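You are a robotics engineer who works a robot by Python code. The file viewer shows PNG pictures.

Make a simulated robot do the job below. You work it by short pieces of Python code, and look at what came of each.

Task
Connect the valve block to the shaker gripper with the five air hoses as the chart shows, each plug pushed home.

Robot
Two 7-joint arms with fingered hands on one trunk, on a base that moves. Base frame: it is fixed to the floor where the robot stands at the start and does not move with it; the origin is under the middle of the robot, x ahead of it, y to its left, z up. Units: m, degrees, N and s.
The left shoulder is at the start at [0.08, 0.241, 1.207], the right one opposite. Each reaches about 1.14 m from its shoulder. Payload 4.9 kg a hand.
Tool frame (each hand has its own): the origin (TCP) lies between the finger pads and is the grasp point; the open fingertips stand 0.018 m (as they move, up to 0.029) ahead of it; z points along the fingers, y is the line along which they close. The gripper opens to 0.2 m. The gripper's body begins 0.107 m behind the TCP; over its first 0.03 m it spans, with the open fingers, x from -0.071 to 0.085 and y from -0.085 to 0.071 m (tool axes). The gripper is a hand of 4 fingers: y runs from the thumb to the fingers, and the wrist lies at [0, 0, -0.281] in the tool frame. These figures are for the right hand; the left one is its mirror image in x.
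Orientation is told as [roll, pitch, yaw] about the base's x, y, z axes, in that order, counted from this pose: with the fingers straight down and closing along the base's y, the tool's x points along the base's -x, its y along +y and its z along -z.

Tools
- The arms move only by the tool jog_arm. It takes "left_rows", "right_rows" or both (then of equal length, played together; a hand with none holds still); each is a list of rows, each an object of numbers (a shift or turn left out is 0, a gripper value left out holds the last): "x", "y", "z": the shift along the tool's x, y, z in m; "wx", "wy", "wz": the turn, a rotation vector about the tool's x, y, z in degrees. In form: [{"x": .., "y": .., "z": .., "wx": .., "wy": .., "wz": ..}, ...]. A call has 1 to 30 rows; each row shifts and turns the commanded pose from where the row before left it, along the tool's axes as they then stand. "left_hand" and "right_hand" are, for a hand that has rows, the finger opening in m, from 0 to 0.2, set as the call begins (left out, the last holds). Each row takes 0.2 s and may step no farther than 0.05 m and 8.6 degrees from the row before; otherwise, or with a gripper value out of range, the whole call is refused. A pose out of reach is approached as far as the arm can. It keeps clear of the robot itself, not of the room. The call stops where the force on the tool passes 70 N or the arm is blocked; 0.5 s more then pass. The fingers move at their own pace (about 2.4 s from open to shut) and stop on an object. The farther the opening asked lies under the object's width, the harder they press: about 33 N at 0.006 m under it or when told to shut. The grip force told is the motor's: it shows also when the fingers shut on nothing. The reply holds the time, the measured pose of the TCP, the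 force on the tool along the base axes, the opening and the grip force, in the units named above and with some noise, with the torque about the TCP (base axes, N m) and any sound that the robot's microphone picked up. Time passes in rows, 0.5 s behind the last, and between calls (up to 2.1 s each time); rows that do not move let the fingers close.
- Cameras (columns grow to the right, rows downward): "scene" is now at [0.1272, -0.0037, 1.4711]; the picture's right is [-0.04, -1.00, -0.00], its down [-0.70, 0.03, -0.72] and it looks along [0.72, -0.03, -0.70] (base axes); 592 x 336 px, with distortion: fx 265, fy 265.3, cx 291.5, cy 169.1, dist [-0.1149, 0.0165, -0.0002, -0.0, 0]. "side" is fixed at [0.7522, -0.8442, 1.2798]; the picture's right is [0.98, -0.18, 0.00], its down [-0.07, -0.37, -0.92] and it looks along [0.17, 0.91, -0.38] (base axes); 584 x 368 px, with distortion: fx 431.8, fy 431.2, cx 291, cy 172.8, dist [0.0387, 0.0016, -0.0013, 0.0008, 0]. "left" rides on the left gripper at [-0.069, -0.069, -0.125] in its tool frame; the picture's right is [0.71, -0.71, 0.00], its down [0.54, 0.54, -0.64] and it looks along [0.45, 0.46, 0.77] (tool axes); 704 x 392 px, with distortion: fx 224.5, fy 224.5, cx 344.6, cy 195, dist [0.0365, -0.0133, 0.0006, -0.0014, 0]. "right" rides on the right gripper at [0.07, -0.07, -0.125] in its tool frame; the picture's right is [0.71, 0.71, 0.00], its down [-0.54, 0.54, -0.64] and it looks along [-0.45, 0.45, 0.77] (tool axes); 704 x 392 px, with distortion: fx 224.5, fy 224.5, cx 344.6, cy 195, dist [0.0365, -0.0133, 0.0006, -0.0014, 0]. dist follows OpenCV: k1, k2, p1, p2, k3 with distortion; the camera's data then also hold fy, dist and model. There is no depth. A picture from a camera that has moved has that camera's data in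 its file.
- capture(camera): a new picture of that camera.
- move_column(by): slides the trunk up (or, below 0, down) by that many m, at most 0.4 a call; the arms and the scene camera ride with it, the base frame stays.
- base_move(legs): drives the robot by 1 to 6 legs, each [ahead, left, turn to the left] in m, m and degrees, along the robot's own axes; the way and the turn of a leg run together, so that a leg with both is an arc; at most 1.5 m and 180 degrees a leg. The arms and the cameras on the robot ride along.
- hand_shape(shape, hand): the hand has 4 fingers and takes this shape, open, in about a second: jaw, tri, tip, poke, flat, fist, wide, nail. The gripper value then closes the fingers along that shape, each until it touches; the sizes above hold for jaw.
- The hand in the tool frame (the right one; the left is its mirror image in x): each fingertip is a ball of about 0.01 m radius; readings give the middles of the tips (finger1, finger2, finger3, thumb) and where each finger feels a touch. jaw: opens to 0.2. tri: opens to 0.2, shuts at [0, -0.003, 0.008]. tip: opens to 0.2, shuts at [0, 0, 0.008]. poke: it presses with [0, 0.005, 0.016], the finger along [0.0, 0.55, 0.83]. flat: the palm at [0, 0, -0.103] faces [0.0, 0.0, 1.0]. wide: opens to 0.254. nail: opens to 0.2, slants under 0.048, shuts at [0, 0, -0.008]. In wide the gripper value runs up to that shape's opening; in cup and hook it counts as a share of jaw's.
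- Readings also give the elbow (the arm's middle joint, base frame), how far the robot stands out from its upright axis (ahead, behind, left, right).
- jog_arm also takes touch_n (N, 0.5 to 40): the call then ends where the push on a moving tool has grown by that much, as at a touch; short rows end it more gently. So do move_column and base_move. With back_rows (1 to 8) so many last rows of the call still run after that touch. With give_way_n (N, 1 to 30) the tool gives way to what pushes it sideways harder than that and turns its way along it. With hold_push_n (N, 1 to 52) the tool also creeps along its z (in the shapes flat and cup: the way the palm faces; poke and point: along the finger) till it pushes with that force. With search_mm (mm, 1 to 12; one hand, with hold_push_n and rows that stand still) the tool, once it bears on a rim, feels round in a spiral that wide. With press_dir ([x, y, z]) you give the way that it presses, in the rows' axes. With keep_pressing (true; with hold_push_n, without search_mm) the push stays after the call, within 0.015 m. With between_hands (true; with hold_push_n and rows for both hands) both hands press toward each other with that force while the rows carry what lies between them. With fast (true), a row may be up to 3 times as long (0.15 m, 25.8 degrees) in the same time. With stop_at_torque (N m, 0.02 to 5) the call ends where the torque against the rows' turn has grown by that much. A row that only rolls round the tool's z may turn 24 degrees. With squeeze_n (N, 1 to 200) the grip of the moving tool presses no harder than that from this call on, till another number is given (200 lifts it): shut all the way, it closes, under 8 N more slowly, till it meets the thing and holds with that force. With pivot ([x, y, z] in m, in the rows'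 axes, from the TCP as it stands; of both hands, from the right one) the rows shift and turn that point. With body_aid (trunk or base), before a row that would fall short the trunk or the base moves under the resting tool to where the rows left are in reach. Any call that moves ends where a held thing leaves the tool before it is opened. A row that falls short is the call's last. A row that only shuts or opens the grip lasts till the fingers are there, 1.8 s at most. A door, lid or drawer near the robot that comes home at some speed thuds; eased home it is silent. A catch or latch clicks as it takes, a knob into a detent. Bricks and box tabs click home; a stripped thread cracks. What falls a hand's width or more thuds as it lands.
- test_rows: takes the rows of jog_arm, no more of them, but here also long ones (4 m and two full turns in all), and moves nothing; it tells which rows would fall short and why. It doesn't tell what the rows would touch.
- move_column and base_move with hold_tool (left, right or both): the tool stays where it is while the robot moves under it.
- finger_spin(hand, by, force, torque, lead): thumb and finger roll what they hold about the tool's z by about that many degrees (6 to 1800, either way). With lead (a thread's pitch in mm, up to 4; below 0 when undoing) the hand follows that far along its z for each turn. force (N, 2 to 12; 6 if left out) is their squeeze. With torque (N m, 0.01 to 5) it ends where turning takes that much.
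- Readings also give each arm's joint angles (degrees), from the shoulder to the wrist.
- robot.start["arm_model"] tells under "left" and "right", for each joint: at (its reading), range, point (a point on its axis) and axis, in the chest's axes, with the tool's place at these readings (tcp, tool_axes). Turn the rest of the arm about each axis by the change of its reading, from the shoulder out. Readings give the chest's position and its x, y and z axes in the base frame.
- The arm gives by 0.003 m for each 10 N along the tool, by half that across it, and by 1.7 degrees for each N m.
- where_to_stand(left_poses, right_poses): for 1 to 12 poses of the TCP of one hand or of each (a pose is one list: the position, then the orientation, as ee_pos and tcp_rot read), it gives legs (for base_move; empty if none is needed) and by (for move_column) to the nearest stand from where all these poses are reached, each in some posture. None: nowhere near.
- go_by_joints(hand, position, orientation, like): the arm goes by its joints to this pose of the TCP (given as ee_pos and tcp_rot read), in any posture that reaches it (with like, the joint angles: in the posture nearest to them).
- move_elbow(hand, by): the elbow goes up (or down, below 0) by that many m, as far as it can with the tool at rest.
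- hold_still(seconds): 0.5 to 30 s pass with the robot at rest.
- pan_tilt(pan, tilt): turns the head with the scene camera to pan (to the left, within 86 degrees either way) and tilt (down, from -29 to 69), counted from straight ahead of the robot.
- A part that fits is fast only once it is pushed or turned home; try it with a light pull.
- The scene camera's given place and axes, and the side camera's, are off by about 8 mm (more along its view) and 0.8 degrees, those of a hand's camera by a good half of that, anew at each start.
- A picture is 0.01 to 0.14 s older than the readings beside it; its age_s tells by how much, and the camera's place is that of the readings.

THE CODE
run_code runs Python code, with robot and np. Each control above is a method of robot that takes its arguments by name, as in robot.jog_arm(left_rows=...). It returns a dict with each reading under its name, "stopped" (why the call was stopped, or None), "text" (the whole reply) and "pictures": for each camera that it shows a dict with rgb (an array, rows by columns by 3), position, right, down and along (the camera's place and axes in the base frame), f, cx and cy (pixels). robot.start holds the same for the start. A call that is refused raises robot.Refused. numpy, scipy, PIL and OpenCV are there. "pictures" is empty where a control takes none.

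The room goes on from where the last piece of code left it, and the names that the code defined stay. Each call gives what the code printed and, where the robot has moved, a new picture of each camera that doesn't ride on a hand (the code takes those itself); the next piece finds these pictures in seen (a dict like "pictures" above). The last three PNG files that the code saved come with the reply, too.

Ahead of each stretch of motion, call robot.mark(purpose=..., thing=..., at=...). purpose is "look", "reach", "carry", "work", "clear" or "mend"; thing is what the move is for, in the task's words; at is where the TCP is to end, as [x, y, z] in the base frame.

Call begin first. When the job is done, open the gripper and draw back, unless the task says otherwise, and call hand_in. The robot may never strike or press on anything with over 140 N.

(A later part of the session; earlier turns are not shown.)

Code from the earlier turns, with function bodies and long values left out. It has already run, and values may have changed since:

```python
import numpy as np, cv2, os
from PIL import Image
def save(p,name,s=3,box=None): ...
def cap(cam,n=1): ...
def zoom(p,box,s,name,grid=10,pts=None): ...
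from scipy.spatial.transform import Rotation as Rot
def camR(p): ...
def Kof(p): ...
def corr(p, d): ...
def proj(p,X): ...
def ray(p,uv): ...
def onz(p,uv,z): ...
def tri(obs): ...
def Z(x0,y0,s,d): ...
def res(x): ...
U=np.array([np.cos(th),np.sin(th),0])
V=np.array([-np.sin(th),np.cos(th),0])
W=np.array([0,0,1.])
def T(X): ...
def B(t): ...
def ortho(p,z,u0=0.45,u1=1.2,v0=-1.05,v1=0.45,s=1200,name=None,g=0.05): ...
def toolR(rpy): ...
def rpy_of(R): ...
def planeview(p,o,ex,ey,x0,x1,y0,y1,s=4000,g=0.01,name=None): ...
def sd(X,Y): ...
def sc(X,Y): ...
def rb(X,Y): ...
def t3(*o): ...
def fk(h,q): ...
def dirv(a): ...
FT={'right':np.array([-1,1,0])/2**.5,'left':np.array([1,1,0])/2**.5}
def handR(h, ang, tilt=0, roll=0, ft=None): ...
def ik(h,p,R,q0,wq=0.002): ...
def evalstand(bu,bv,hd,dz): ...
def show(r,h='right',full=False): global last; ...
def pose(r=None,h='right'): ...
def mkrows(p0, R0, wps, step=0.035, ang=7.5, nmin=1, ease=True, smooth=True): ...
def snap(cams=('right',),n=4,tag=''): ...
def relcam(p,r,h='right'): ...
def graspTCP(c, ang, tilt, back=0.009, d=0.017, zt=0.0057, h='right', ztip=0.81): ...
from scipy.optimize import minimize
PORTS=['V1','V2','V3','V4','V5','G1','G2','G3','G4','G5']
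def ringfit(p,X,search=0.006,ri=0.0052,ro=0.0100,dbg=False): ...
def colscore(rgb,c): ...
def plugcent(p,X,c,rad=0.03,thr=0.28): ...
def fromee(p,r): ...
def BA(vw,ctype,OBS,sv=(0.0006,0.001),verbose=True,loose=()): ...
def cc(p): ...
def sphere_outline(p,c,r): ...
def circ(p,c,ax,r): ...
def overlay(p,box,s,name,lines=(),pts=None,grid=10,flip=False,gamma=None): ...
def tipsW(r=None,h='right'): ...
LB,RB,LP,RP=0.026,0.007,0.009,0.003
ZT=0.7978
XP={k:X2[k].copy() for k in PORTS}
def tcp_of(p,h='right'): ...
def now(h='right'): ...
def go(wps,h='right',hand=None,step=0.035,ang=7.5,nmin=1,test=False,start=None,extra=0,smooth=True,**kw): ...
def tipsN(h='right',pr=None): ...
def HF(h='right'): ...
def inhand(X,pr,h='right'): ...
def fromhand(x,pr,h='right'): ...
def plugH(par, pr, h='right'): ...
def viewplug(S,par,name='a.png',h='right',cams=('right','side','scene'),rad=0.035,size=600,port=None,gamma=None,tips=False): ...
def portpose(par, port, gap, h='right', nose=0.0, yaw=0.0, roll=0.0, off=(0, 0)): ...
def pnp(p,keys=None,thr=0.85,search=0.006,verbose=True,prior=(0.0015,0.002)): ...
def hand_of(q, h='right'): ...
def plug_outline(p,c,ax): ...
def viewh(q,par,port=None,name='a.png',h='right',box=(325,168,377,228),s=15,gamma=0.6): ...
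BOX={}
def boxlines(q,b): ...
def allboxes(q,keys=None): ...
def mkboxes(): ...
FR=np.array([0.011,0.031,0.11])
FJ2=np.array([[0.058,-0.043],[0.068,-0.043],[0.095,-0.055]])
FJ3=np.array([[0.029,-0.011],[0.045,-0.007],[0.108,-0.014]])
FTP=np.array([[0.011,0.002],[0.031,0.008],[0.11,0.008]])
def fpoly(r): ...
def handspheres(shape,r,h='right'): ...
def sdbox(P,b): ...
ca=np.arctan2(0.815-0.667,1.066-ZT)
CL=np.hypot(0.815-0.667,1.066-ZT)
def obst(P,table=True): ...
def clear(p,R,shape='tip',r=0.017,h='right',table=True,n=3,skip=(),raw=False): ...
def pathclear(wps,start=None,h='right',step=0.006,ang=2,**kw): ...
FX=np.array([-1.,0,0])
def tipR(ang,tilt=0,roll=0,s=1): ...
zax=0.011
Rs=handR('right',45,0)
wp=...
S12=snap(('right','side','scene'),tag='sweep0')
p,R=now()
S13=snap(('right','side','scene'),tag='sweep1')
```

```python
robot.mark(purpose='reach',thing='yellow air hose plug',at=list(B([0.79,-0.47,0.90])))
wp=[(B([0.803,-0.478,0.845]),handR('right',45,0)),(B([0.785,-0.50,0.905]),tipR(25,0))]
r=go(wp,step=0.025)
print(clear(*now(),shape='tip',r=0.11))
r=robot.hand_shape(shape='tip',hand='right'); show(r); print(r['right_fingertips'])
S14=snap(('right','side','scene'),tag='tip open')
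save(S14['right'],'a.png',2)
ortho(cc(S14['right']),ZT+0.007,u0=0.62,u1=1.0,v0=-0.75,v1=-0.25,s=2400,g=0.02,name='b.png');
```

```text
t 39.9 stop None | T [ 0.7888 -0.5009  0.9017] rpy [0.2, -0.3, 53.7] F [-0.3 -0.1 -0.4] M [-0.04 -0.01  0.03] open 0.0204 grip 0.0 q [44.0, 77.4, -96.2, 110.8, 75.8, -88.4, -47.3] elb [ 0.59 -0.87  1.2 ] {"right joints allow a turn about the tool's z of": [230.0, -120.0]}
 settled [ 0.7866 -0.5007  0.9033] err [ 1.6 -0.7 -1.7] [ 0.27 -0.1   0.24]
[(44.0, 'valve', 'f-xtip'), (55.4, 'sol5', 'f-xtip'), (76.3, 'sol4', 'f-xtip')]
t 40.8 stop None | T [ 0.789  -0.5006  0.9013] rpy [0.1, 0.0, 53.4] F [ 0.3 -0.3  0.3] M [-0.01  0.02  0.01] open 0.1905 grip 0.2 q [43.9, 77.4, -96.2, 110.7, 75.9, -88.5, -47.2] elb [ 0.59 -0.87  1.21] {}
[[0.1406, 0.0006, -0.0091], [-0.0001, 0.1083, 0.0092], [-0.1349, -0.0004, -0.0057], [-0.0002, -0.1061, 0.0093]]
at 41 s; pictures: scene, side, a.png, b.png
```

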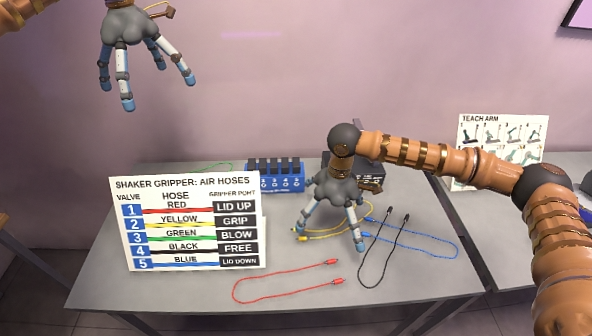

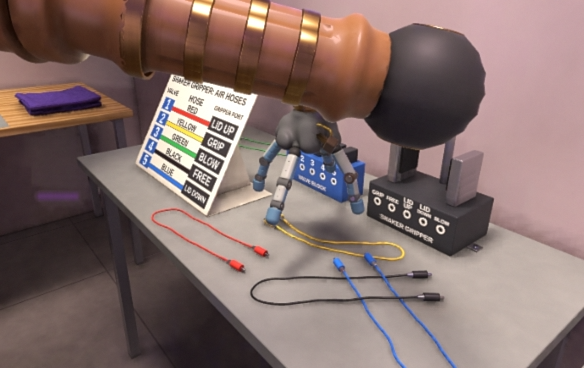

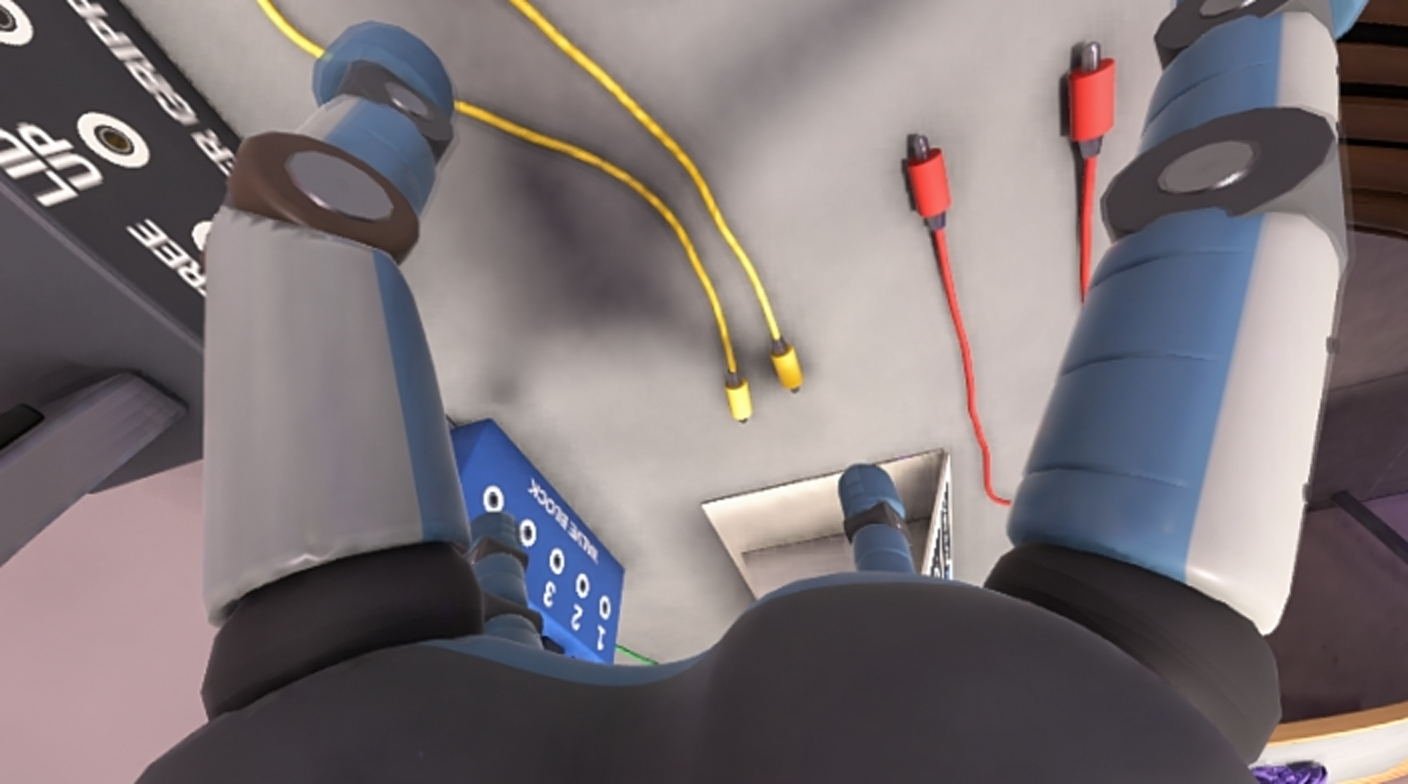

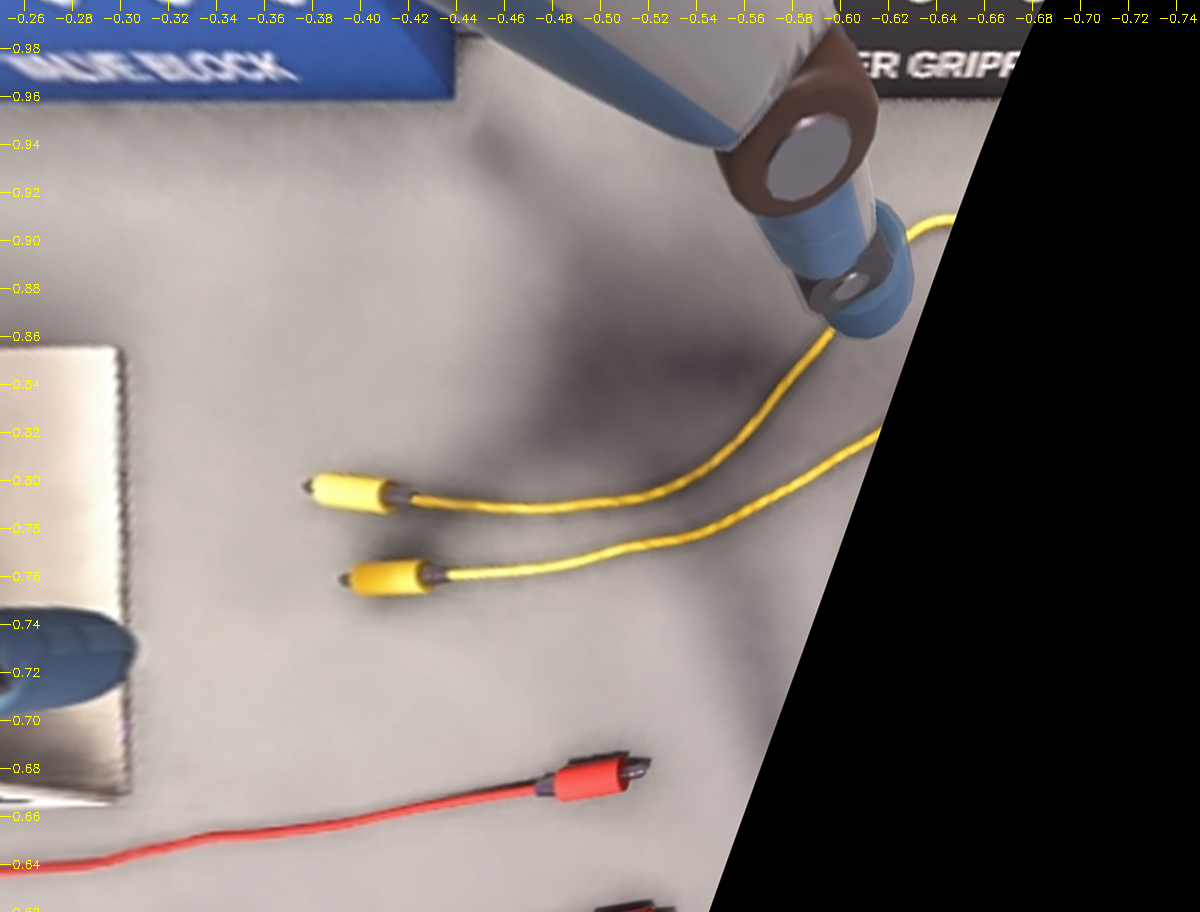

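```python
def hull_sd(q,c,ax,pix):
    h=cv2.convexHull(np.vstack([circ(q,c-ax*LB/2,ax,RB),circ(q,c+ax*LB/2,ax,RB)]).astype(np.float32))[:,0].astype(float)
    e=np.roll(h,-1,0)-h; L=np.linalg.norm(e,axis=1); ok=L>1e-4; e=e[ok]/L[ok,None]; h=h[ok]
    n=np.c_[e[:,1],-e[:,0]]; n*=np.sign(((h-h.mean(0))*n).sum(1))[:,None]
    return (pix@n.T-(h*n).sum(1)).max(1)
THR={'y':0.25,'r':0.3,'b':0.42,'g':0.25,'k':0.3}
def fitlying(q,col,u,v,ang,z=None,thr=None):
    z=ZT+RB if z is None else z
    c0=B([u,v,z]); uv=proj(q,c0)[0]; ppm=q['f']/((c0-q['position'])@camR(q)[:,2]); r=int(0.035*ppm)+3
    xs,ys=np.meshgrid(np.arange(max(0,int(uv[0])-r),min(q['rgb'].shape[1],int(uv[0])+r)),np.arange(max(0,int(uv[1])-r),min(q['rgb'].shape[0],int(uv[1])+r)))
    pix=np.c_[xs.ravel(),ys.ravel()].astype(float)
    s_=np.clip((colscore(q['rgb'],col)[ys,xs].ravel()-(thr or THR[col]))/0.12,-1,1)
    def f(x,w):
        d=hull_sd(q,B([u+x[0]/1000,v+x[1]/1000,z]),dirv(ang+x[2]*2),pix)
        return -(s_/(1+np.exp(np.clip(d/w,-30,30)))).sum()
    x=np.zeros(3)
    for w in (1.5,0.35): x=minimize(f,x,args=(w,),method='Nelder-Mead',options=dict(initial_simplex=x+np.r_[np.zeros((1,3)),np.eye(3)*2*w],xatol=0.02,fatol=0.02)).x
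    return u+x[0]/1000,v+x[1]/1000,ang+x[2]*2
def showlying(q,fits,name='a.png',rad=0.035,size=600,gamma=None,z=None,extra=()):
    cols=[]
    for u,v,a in fits:
        c=B([u,v,ZT+RB if z is None else z]); uv=proj(q,c)[0]; ppm=q['f']/((c-q['position'])@camR(q)[:,2]); r=max(12,int(rad*ppm))
        box=(int(uv[0])-r,int(uv[1])-r,int(uv[0])+r,int(uv[1])+r)
        for l in ([],plug_outline(q,c,dirv(a))+list(extra)):
            im=overlay(q,box,size/(2*r),None,l,gamma=gamma); o=np.zeros((size,size,3),np.uint8); im=im[:size,:size]; o[:im.shape[0],:im.shape[1]]=im; cols.append(o)
    Image.fromarray(np.vstack([np.hstack(cols[i:i+2]) for i in range(0,len(cols),2)])).save(name)
q14,_=pnp(S14['right'],thr=0.8)
fA=fitlying(q14,'y',0.7945,-0.396,85); fB=fitlying(q14,'y',0.7595,-0.412,93); print(fA,fB)
showlying(q14,[fA,fB],size=450)
def tipgrasp(f,tilt,back=0.0015,hgt=0.0,side=0.0,skew=0.0,s=1):
    R=tipR(f[2]+skew,tilt,s=s); c=B([f[0],f[1],0])-back*dirv(f[2])+side*dirv(f[2]+90)+W*(ZT+0.0125+hgt)
    return c-R@np.array([0,0,0.008]),R
pg,Rg=tipgrasp(fA,3,side=-0.001)
wp=[(B([0.79,-0.445,0.875]),tipR(65,2)),(pg+0.022*W,Rg)]
print(T(pg),pathclear(wp,shape='tip',r=0.03),pathclear(wp[:1],shape='tip',r=0.11),clear(pg,Rg,r=0.022))
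```

```text
pnp [('V1', np.float64(0.86)), ('V2', np.float64(0.86)), ('V3', np.float64(0.89)), ('V4', np.float64(0.87)), ('V5', np.float64(0.8)), ('G3', np.float64(0.87))] shift [-0.2 -0.5 -1.1] [-0.03 -0.05  0.12] res [-0.03 -0.03 -0.02  0.    0.02 -0.   -0.03 -0.01 -0.01  0.07  0.02 -0.03]
(np.float64(0.7948122423018859), np.float64(-0.39849021396232537), np.float64(79.37541558376408)) (np.float64(0.7592529117783469), np.float64(-0.41367997599732215), np.float64(92.57966503562916))
[ 0.7954 -0.4006  0.8183] [(24.1, 'table', 'f+ytip', 1.0), (41.5, 'gusset-0.2', 'f-xtip', 1.0), (42.7, 'chart', 'palm', 1.0), (43.8, 'foot', 'f-x2', 1.0), (44.6, 'valve', 'f-xtip', 0.03)] [(43.8, 'valve', 'f-xtip', 0.05), (54.5, 'sol5', 'f-xtip', 0.05), (58.6, 'table', 'f+ytip', 1.0), (66.8, 'base', 'thtip', 0.95), (67.1, 'sol4', 'f-xtip', 0.25)] [(4.5, 'table', 'f+ytip'), (21.8, 'foot', 'f-x2'), (41.5, 'gusset-0.2', 'f-xtip')]
at 41 s; pictures: a.png
```

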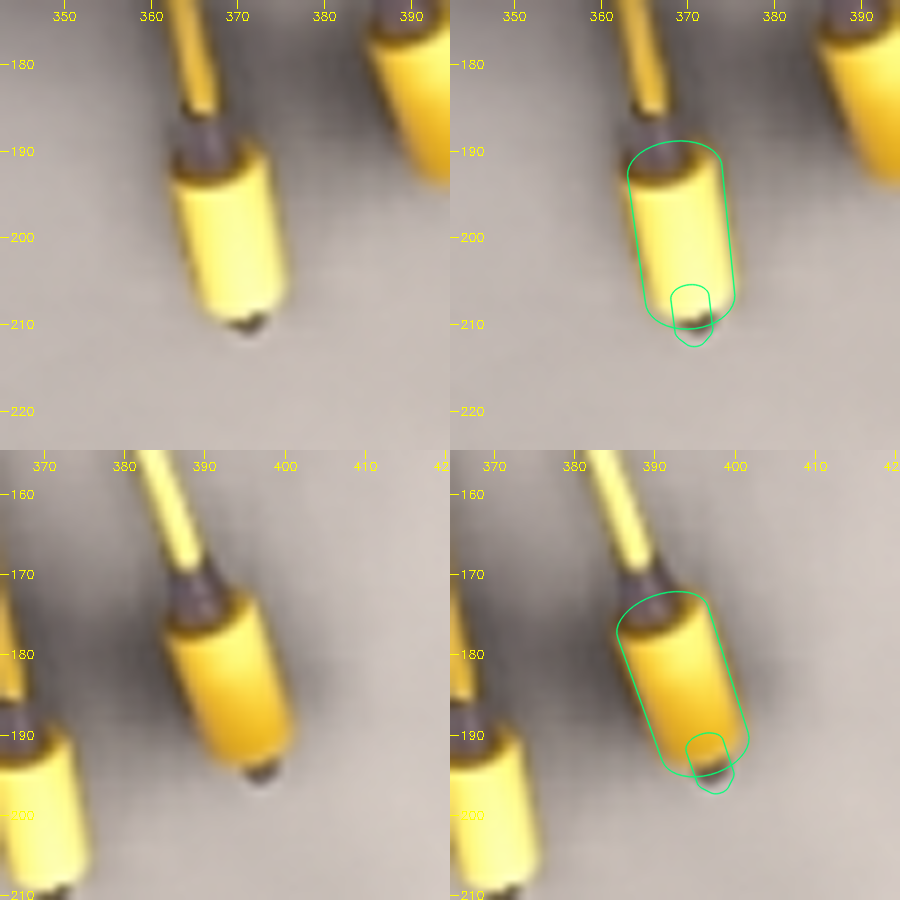

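```python
fA=(0.7948,-0.3995,84)
pg,Rg=tipgrasp(fA,3,side=-0.001)
wp=[(B([0.79,-0.445,0.88]),tipR(62,2)),(pg+0.020*W,Rg)]
r=go(wp,hand=0.024,step=0.016,extra=1)
print(r['right_fingertips'])
S15=snap(('right','side'),tag='tip above')
q15,_=pnp(S15['right'],thr=0.8)
save(S15['right'],'b.png',2)
pr=hand_of(q15)
showlying(q15,[fA],rad=0.05,size=800,extra=[sphere_outline(q15,t,0.01) for t in tipsN(pr=pr)[[1,3]]])
print((B([fA[0],fA[1],ZT+RB])-pr[0])@pr[1])
```

```text
t 43.6 stop None | T [ 0.7946 -0.4003  0.8383] rpy [0.2, -3.0, 112.5] F [-0.4 -0.   0.4] M [ 0.03 -0.01  0.  ] open 0.0326 grip 4.3 q [32.6, 75.8, -101.9, 102.8, 73.8, -78.9, -101.1] elb [ 0.63 -0.8   1.2 ] {"right joints allow a turn about the tool's z of": [290.0, -70.0]}
 settled [ 0.7936 -0.4013  0.8393] err [-2.   0.2  1. ] [0.02 0.24 0.15]
[[0.1425, 0.0002, -0.0104], [0.0001, 0.0231, 0.0083], [-0.1459, 0.0, -0.0127], [-0.0003, -0.0291, 0.0077]]
pnp [('V1', np.float64(0.87)), ('V2', np.float64(0.87)), ('V3', np.float64(0.85))] shift [-0.6 -0.6 -1.5] [-0.02 -0.02  0.04] res [ 0.01 -0.02 -0.08  0.04  0.06 -0.02]
[-0.0007 -0.0018  0.0332]
at 44 s; pictures: scene, side, b.png, a.png
```

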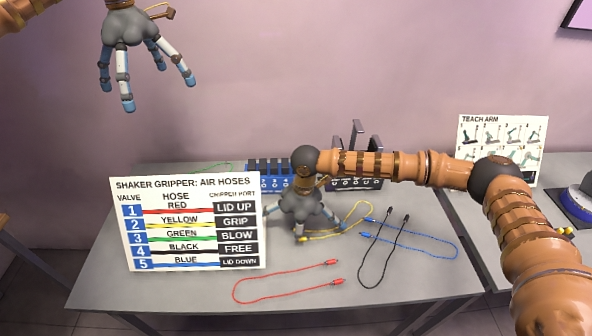

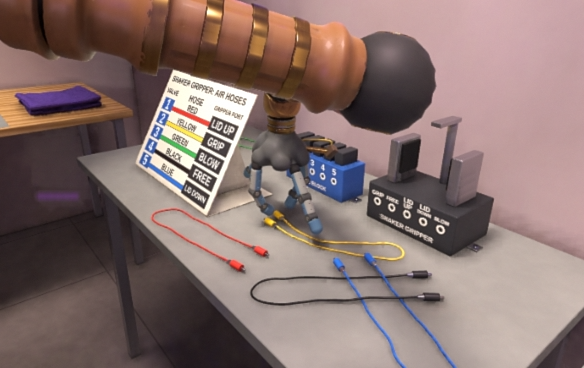

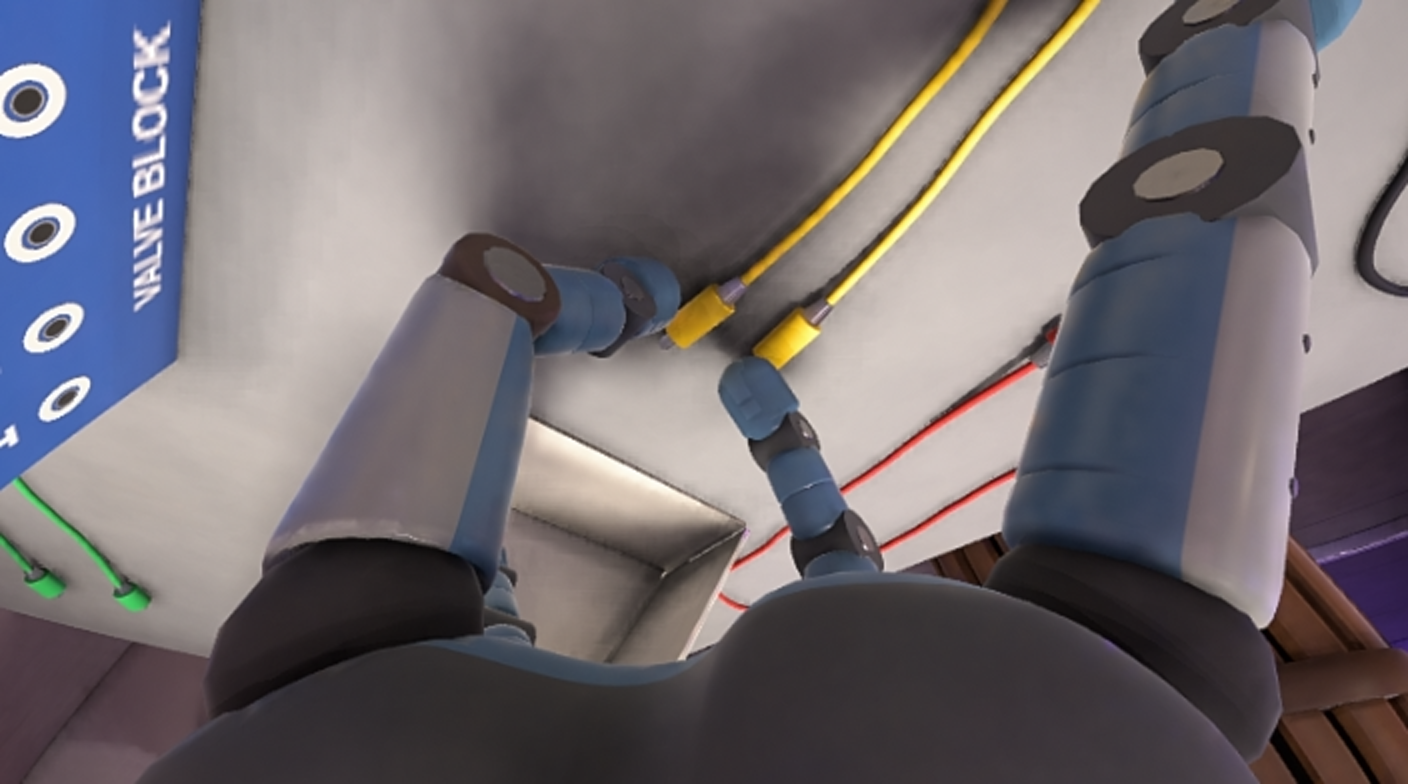

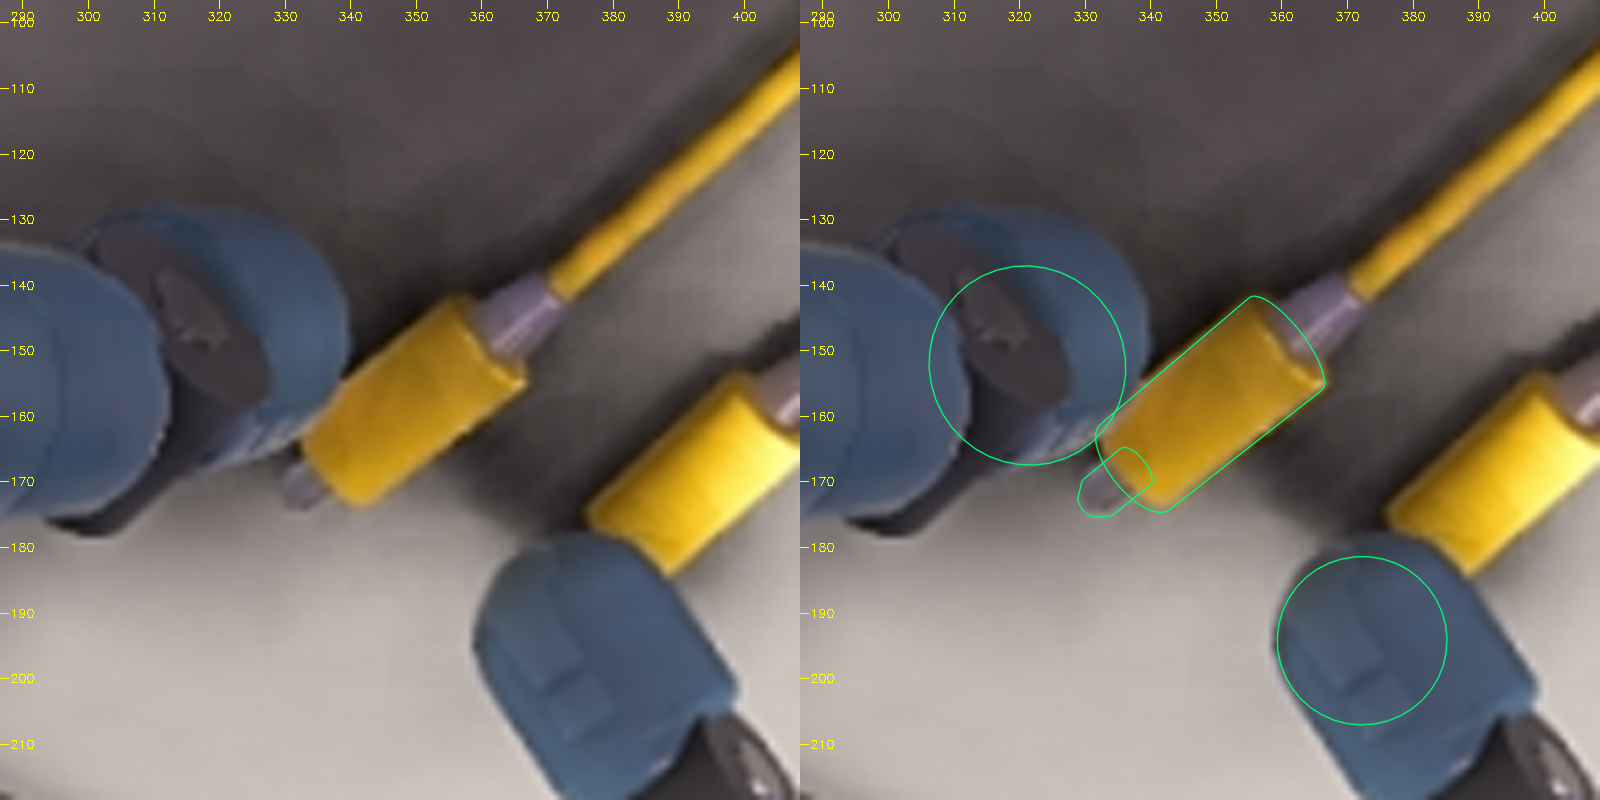

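```python
pg,Rg=tipgrasp(fA,3,side=-0.0005)
r=go([(pg+0.005*W,Rg),(pg-0.003*W,Rg)],start=pr,step=0.005,touch_n=3,smooth=False)
print(r['right_fingertips'])
S16=snap(('right','side'),tag='tip down')
q16,_=pnp(S16['right'],thr=0.8); pr=hand_of(q16)
print((B([fA[0],fA[1],ZT+RB])-pr[0])@pr[1])
showlying(q16,[fA],rad=0.05,size=800,extra=[sphere_outline(q16,t,0.01) for t in tipsN(pr=pr)[[1,3]]])
```

```text
t 45.5 stop stopped in row 6 (right hand): the force on the tool changed by as much as was asked; the commanded pose now lies on the row's line, as far along as the tool got | T [ 0.7993 -0.4     0.8188] rpy [-0.2, -2.9, 112.6] F [-0.5  0.1 -0.1] M [-0.   -0.02  0.  ] open 0.024 grip 0.1 q [32.1, 75.3, -103.3, 101.5, 72.8, -77.3, -101.4] elb [ 0.63 -0.79  1.18] {"right joints allow a turn about the tool's z of": [300.0, -70.0], 'stopped in row 6 (right hand)': "the force on the tool changed by as much as was asked; the commanded pose now lies on the row's line, as far along as the tool got"}
 settled [ 0.7981 -0.3994  0.8207] err [3.  2.1 5.4] [ 0.   -0.23  0.15]
[[0.146, -0.0005, -0.0132], [0.0005, 0.0201, 0.0085], [-0.1447, -0.0002, -0.0109], [0.0007, -0.0222, 0.0081]]
no rings
[0.0013 0.0034 0.0158]
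at 46 s; pictures: scene, side, a.png
```

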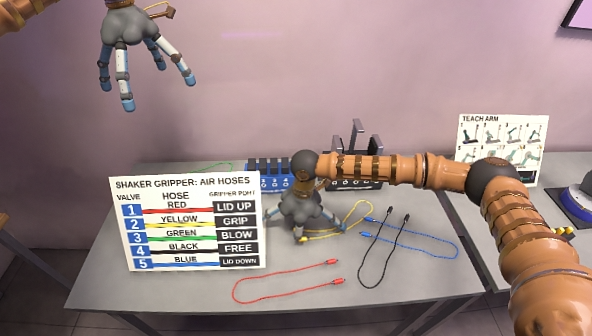

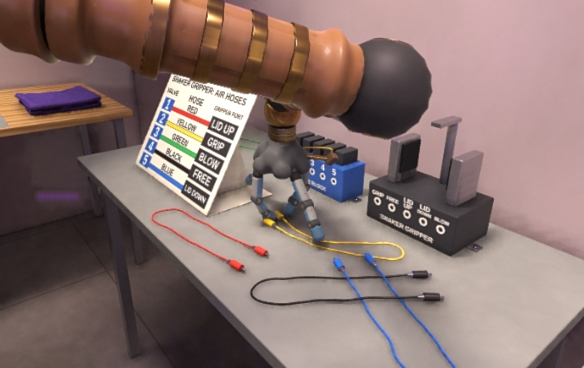

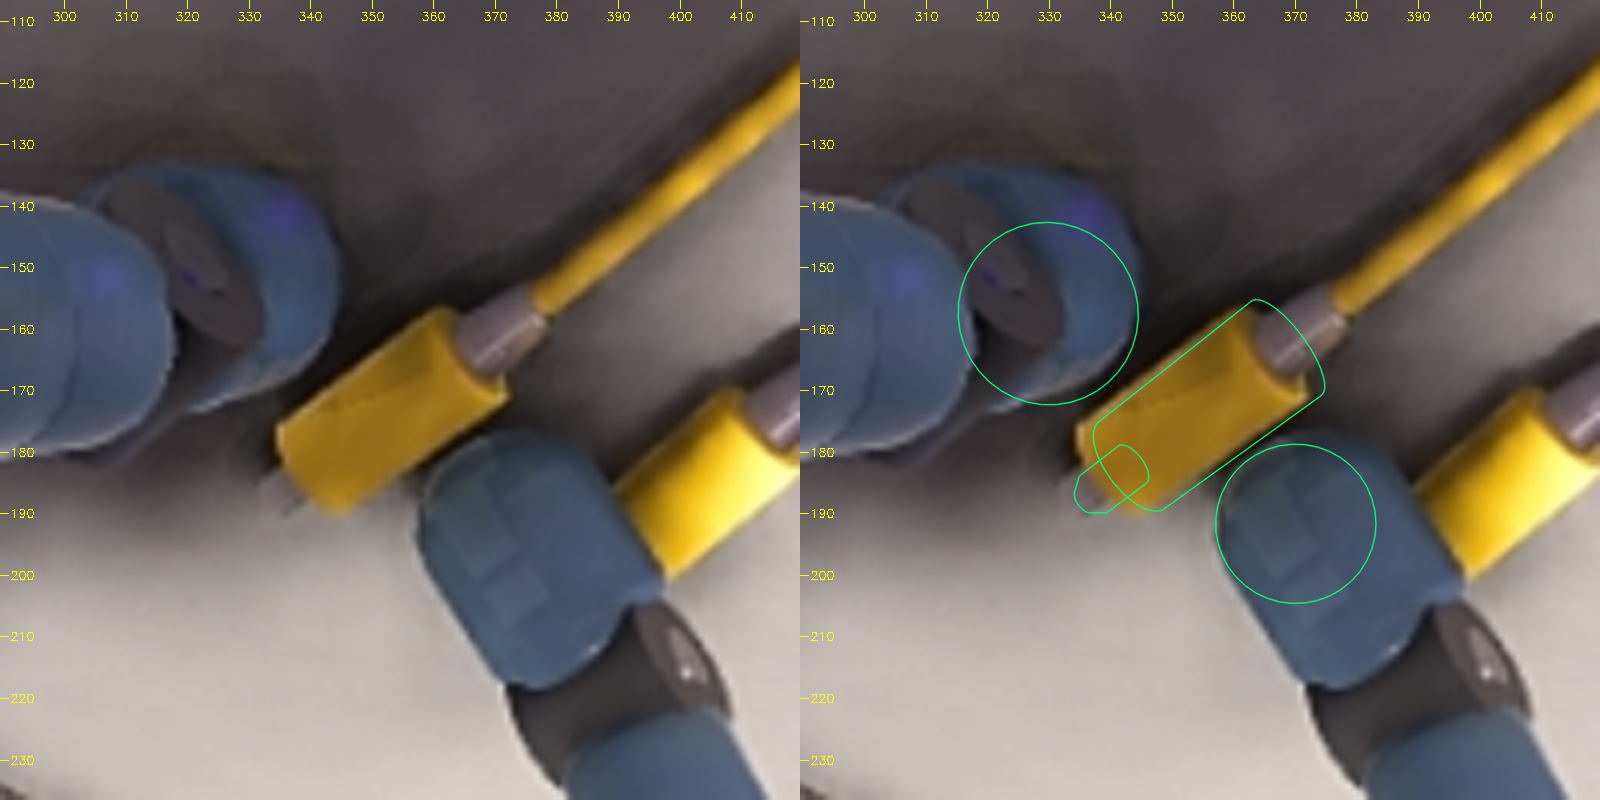

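```python
r=robot.jog_arm(right_rows=[dict(x=0.0)]*3,right_hand=0.0,squeeze_n=14); show(r); print(r['right_fingertips'])
S17=snap(('right','side'),tag='tip closed')
robot.mark(purpose='carry',thing='yellow air hose plug',at=list(XP['G1']-0.02*U+0.01*W))
p,R=now()
r=go([(p+0.03*W-0.005*V,R)],step=0.008)
print(r['right_fingertips'])
S18=snap(('right','side','scene'),tag='tip lifted')
Image.fromarray(np.hstack([overlay(cc(S['right']),(310,135,400,215),10,None,[],gamma=0.8) for S in (S17,S18)])).save('a.png')
overlay(cc(S18['side']),(230,140,350,250),10,'b.png');
```

```text
t 47.0 stop None | T [ 0.799  -0.4     0.8188] rpy [-0.1, -3.0, 112.5] F [ 0.4  0.7 -0.4] M [ 0.03 -0.01  0.01] open 0.0096 grip 14.4 q [32.1, 75.3, -103.3, 101.5, 72.8, -77.3, -101.4] elb [ 0.63 -0.79  1.18] {'left_mean force': [-0.37, 0.0, -0.02], 'right_mean force': [-0.15, 0.04, 0.52], 'right_touch': [None, [-0.0004, 0.007, 0.0094], None, [-0.0003, -0.0065, 0.0096]], "right joints allow a turn about the tool's z of": [300.0, -70.0]}
[[0.1307, 0.0001, -0.0019], [0.0003, 0.0129, 0.007], [-0.1304, -0.0002, -0.0001], [0.0002, -0.0131, 0.0073]]
t 48.6 stop None | T [ 0.7977 -0.4061  0.8505] rpy [-0.1, -3.0, 112.5] F [ 0.3 -0.3  0.5] M [-0.01 -0.03 -0.01] open 0.0096 grip 13.7 q [33.2, 77.0, -101.2, 103.7, 74.7, -79.4, -101.1] elb [ 0.63 -0.8   1.2 ] {'right_touch': [None, [-0.0002, 0.0061, 0.009], None, [0.0002, -0.0059, 0.0093]], "right joints allow a turn about the tool's z of": [290.0, -70.0]}
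 settled [ 0.7969 -0.4066  0.8521] err [-1.1 -2.3  1.4] [-0.13  0.07  0.07]
[[0.1163, 0.0, 0.0054], [0.0003, 0.0129, 0.007], [-0.121, -0.0001, 0.0032], [0.0002, -0.0131, 0.0073]]
at 49 s; pictures: scene, side, a.png, b.png
```

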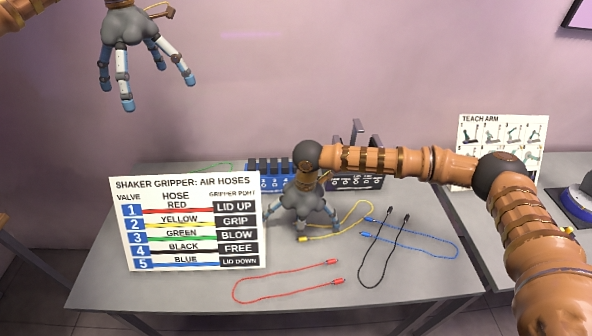

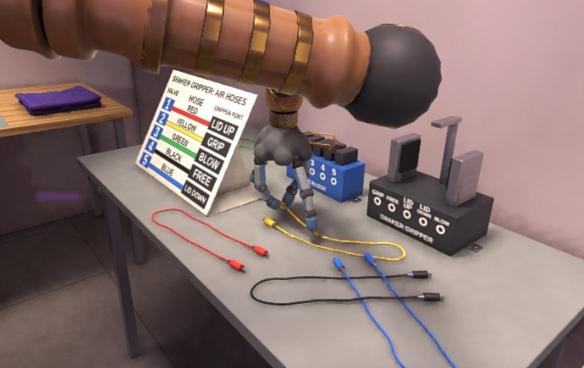

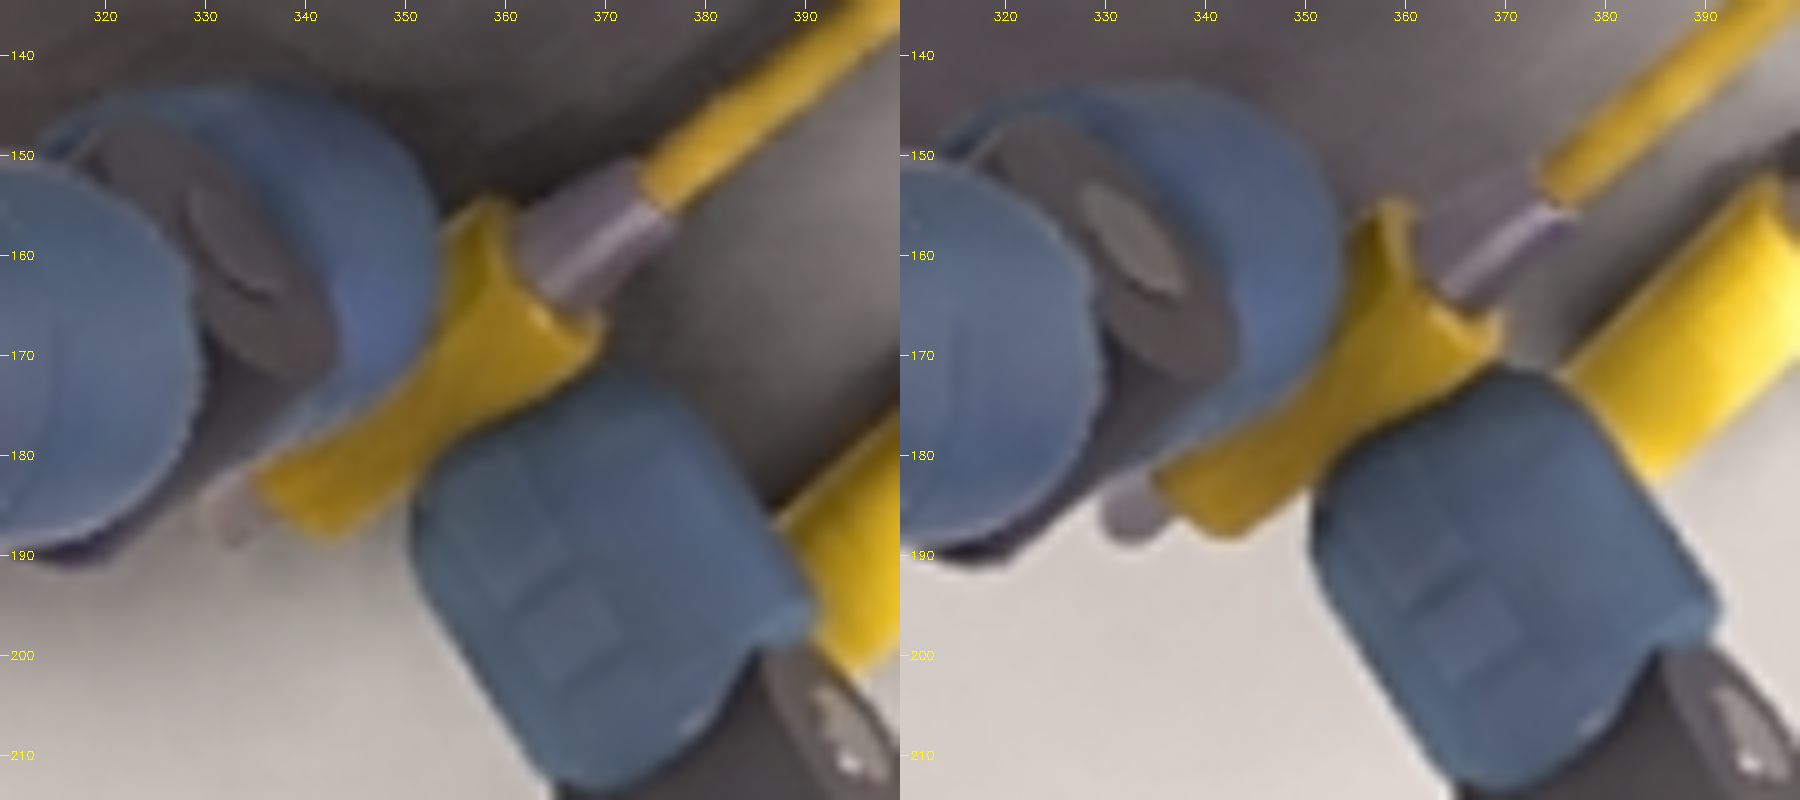

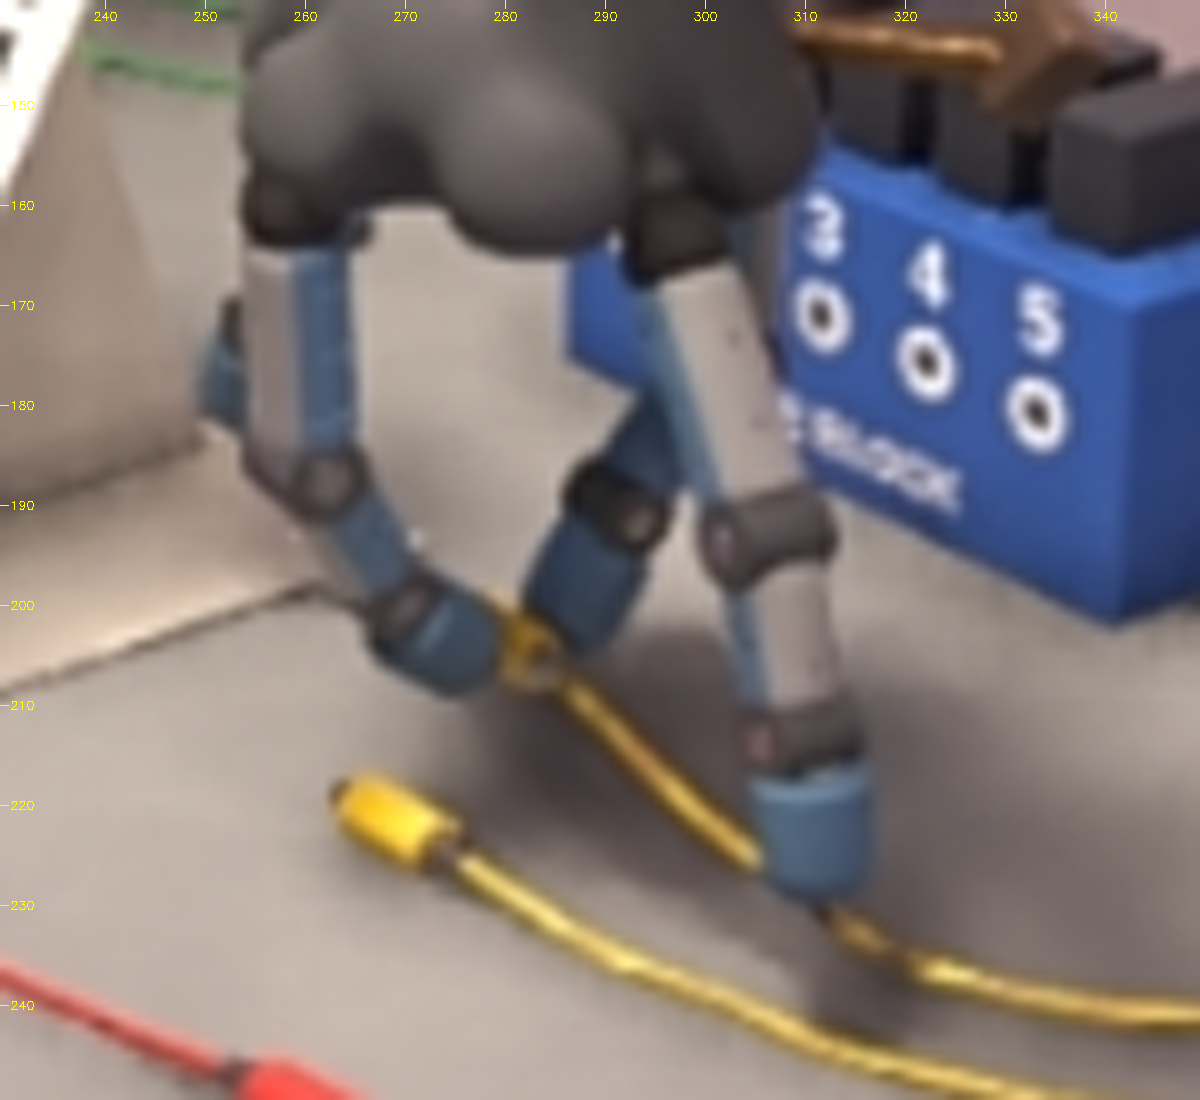

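```python
r=robot.hold_still(seconds=1.5); show(r); print(r['right_fingertips'])
S19=snap(('right','side','scene'),tag='tip lifted 2')
overlay(cc(S19['side']),(230,140,350,250),8,'b.png');
```

```text
t 50.1 stop None | T [ 0.7977 -0.4061  0.8503] rpy [-0.1, -3.0, 112.5] F [-0.1  1.1  0.1] M [0.01 0.   0.  ] open 0.0096 grip 13.9 q [33.2, 77.0, -101.2, 103.7, 74.7, -79.4, -101.1] elb [ 0.63 -0.8   1.2 ] {'left_mean force': [-0.17, -0.06, -0.05], 'right_mean force': [-0.06, -0.01, -0.22], 'right_touch': [None, [-0.0001, 0.0064, 0.0081], None, [-0.0001, -0.0061, 0.0087]]}
[[0.1163, 0.0, 0.0054], [0.0003, 0.0129, 0.007], [-0.121, -0.0001, 0.0032], [0.0002, -0.0131, 0.0073]]
at 50 s; pictures: scene, side, b.png
```

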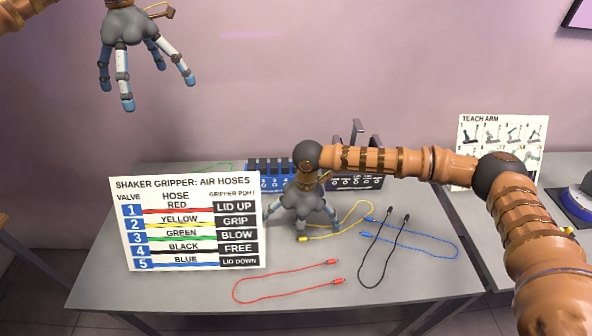

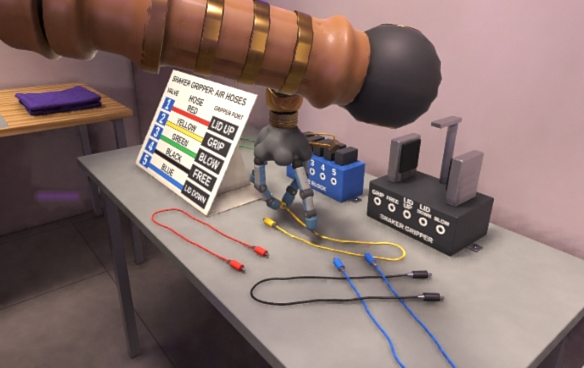

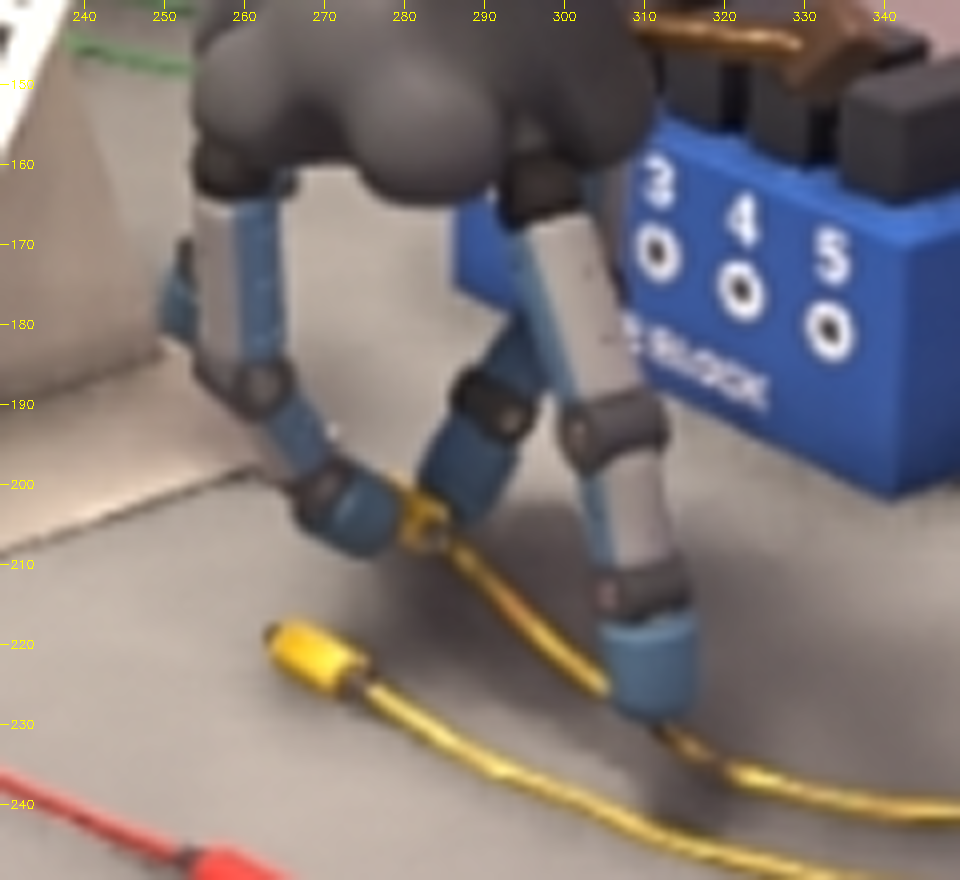

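```python
IR=np.array([0.11,0.14,0.146]); IJ2=np.array([[0.095,-0.055],[0.0965,-0.057],[0.097,-0.057]]); IJ3=np.array([[0.108,-0.014],[0.123,-0.023],[0.127,-0.026]]); ITP=np.array([[0.11,0.008],[0.14,-0.0085],[0.146,-0.013]])
IDLE=[0.118]
def fpoly(r):
    if isinstance(r,str):
        g=lambda A:[np.interp(IDLE[0],IR,A[:,0]),np.interp(IDLE[0],IR,A[:,1])]
        return np.array([[0.055,-0.112],g(IJ2),g(IJ3),g(ITP)])
    g=lambda A:[np.interp(r,FR,A[:,0]),np.interp(r,FR,A[:,1])]
    return np.array([[0.055,-0.112],g(FJ2),g(FJ3),g(FTP)])
FTP[0]=[0.011,0.007]; FJ3[0]=[0.029,-0.007]; FJ2[0]=[0.058,-0.043]
def handlines(q,pr,r=0.013):
    L_=[]
    for d in [(1,0),(0,1),(-1,0),(0,-1)]:
        P=fpoly('idle' if d[0] else r); X=np.c_[P[:,0]*d[0],P[:,0]*d[1],P[:,1]]@pr[1].T+pr[0]
        L_+=[proj(q,X)]+[sphere_outline(q,x,0.0105) for x in X[1:]]
    return L_
q=cc(S19['side']); overlay(q,(230,140,350,250),8,'b.png',handlines(q,tcp_of(S19['right'])))
FT['right']=FX.copy()
def viewh(q,par,port=None,name='a.png',h='right',box=(315,142,387,206),s=12,gamma=0.7,verbose=True):
    pr=hand_of(q,h); c,ax=plugH(par,pr,h); L_=plug_outline(q,c,ax)
    L_+=[np.vstack([g,g[:1]]) for g in [cv2.convexHull(np.vstack([circ(q,c-ax*LB/2,ax,0.0042),circ(q,c-ax*(LB/2+0.009),ax,0.0028)]).astype(np.float32))[:,0]]]
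    if port is not None:
        L_+=[circ(q,port,U,0.0095),circ(q,port,U,0.003)]
        tip=c+ax*(LB/2+LP)
        if verbose: print('tip-port (u,v,z) mm',np.round(T(tip-port)*1000,1),'axis yaw %.1f pitch %.1f'%(np.degrees(np.arctan2(ax@V,ax@U)),np.degrees(np.arcsin(ax[2]))))
    im=np.hstack([overlay(q,box,s,None,[],grid=5,gamma=gamma),overlay(q,box,s,None,L_,grid=5,gamma=gamma)])
    if name: Image.fromarray(im).save(name)
    return im
def fithand(q,col,par0,h='right',thr=None,sig_=(0.004,0.0005,0.004,1.5,15),verbose=True):
    pr=hand_of(q,h); xs,ys=np.meshgrid(np.arange(318,386),np.arange(140,205)); pix=np.c_[xs.ravel(),ys.ravel()].astype(float)
    rgb=q['rgb'][ys,xs].reshape(-1,3).astype(float)
    s_=np.clip((colscore(q['rgb'],col)[ys,xs].ravel()-(thr or THR[col]))/0.12,-1,1)
    fing=((rgb[:,2]-rgb[:,0])/(rgb[:,2]+20)>0.15)&(s_<0)
    s_[fing]=0
    par0=np.array(par0,float); sc_=np.array([0.001,0.001,0.001,2,2])
    def f(x,w):
        par=par0+x*sc_; c,ax=plugH(par,pr,h); d=hull_sd(q,c,ax,pix)
        e=(par-par0)/np.array(sig_); e[1]=(par[1]-0.013*np.sin(np.radians(par[3])))/sig_[1]; e[3]=par[3]/sig_[3]
        return -(s_/(1+np.exp(np.clip(d/w,-30,30)))).sum()+1.5*(e**2).sum()
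    x=np.zeros(5)
    for w in (1.0,0.35,0.35): x=minimize(f,x,args=(w,),method='Nelder-Mead',options=dict(initial_simplex=x+np.r_[np.zeros((1,5)),np.eye(5)*2*w],xatol=0.02,fatol=0.02)).x
    par=par0+x*sc_
    if verbose: print('par',np.round(par[:3]*1000,1),np.round(par[3:],1))
    return par
q19=cc(S19['right'])
par=fithand(q19,'y',[0.0135,0,-0.012,0,-3]); viewh(q19,par);
```

```text
par [12.1  0.6 -8.3] [-0.6 19.3]
at 50 s; pictures: b.png, a.png
```

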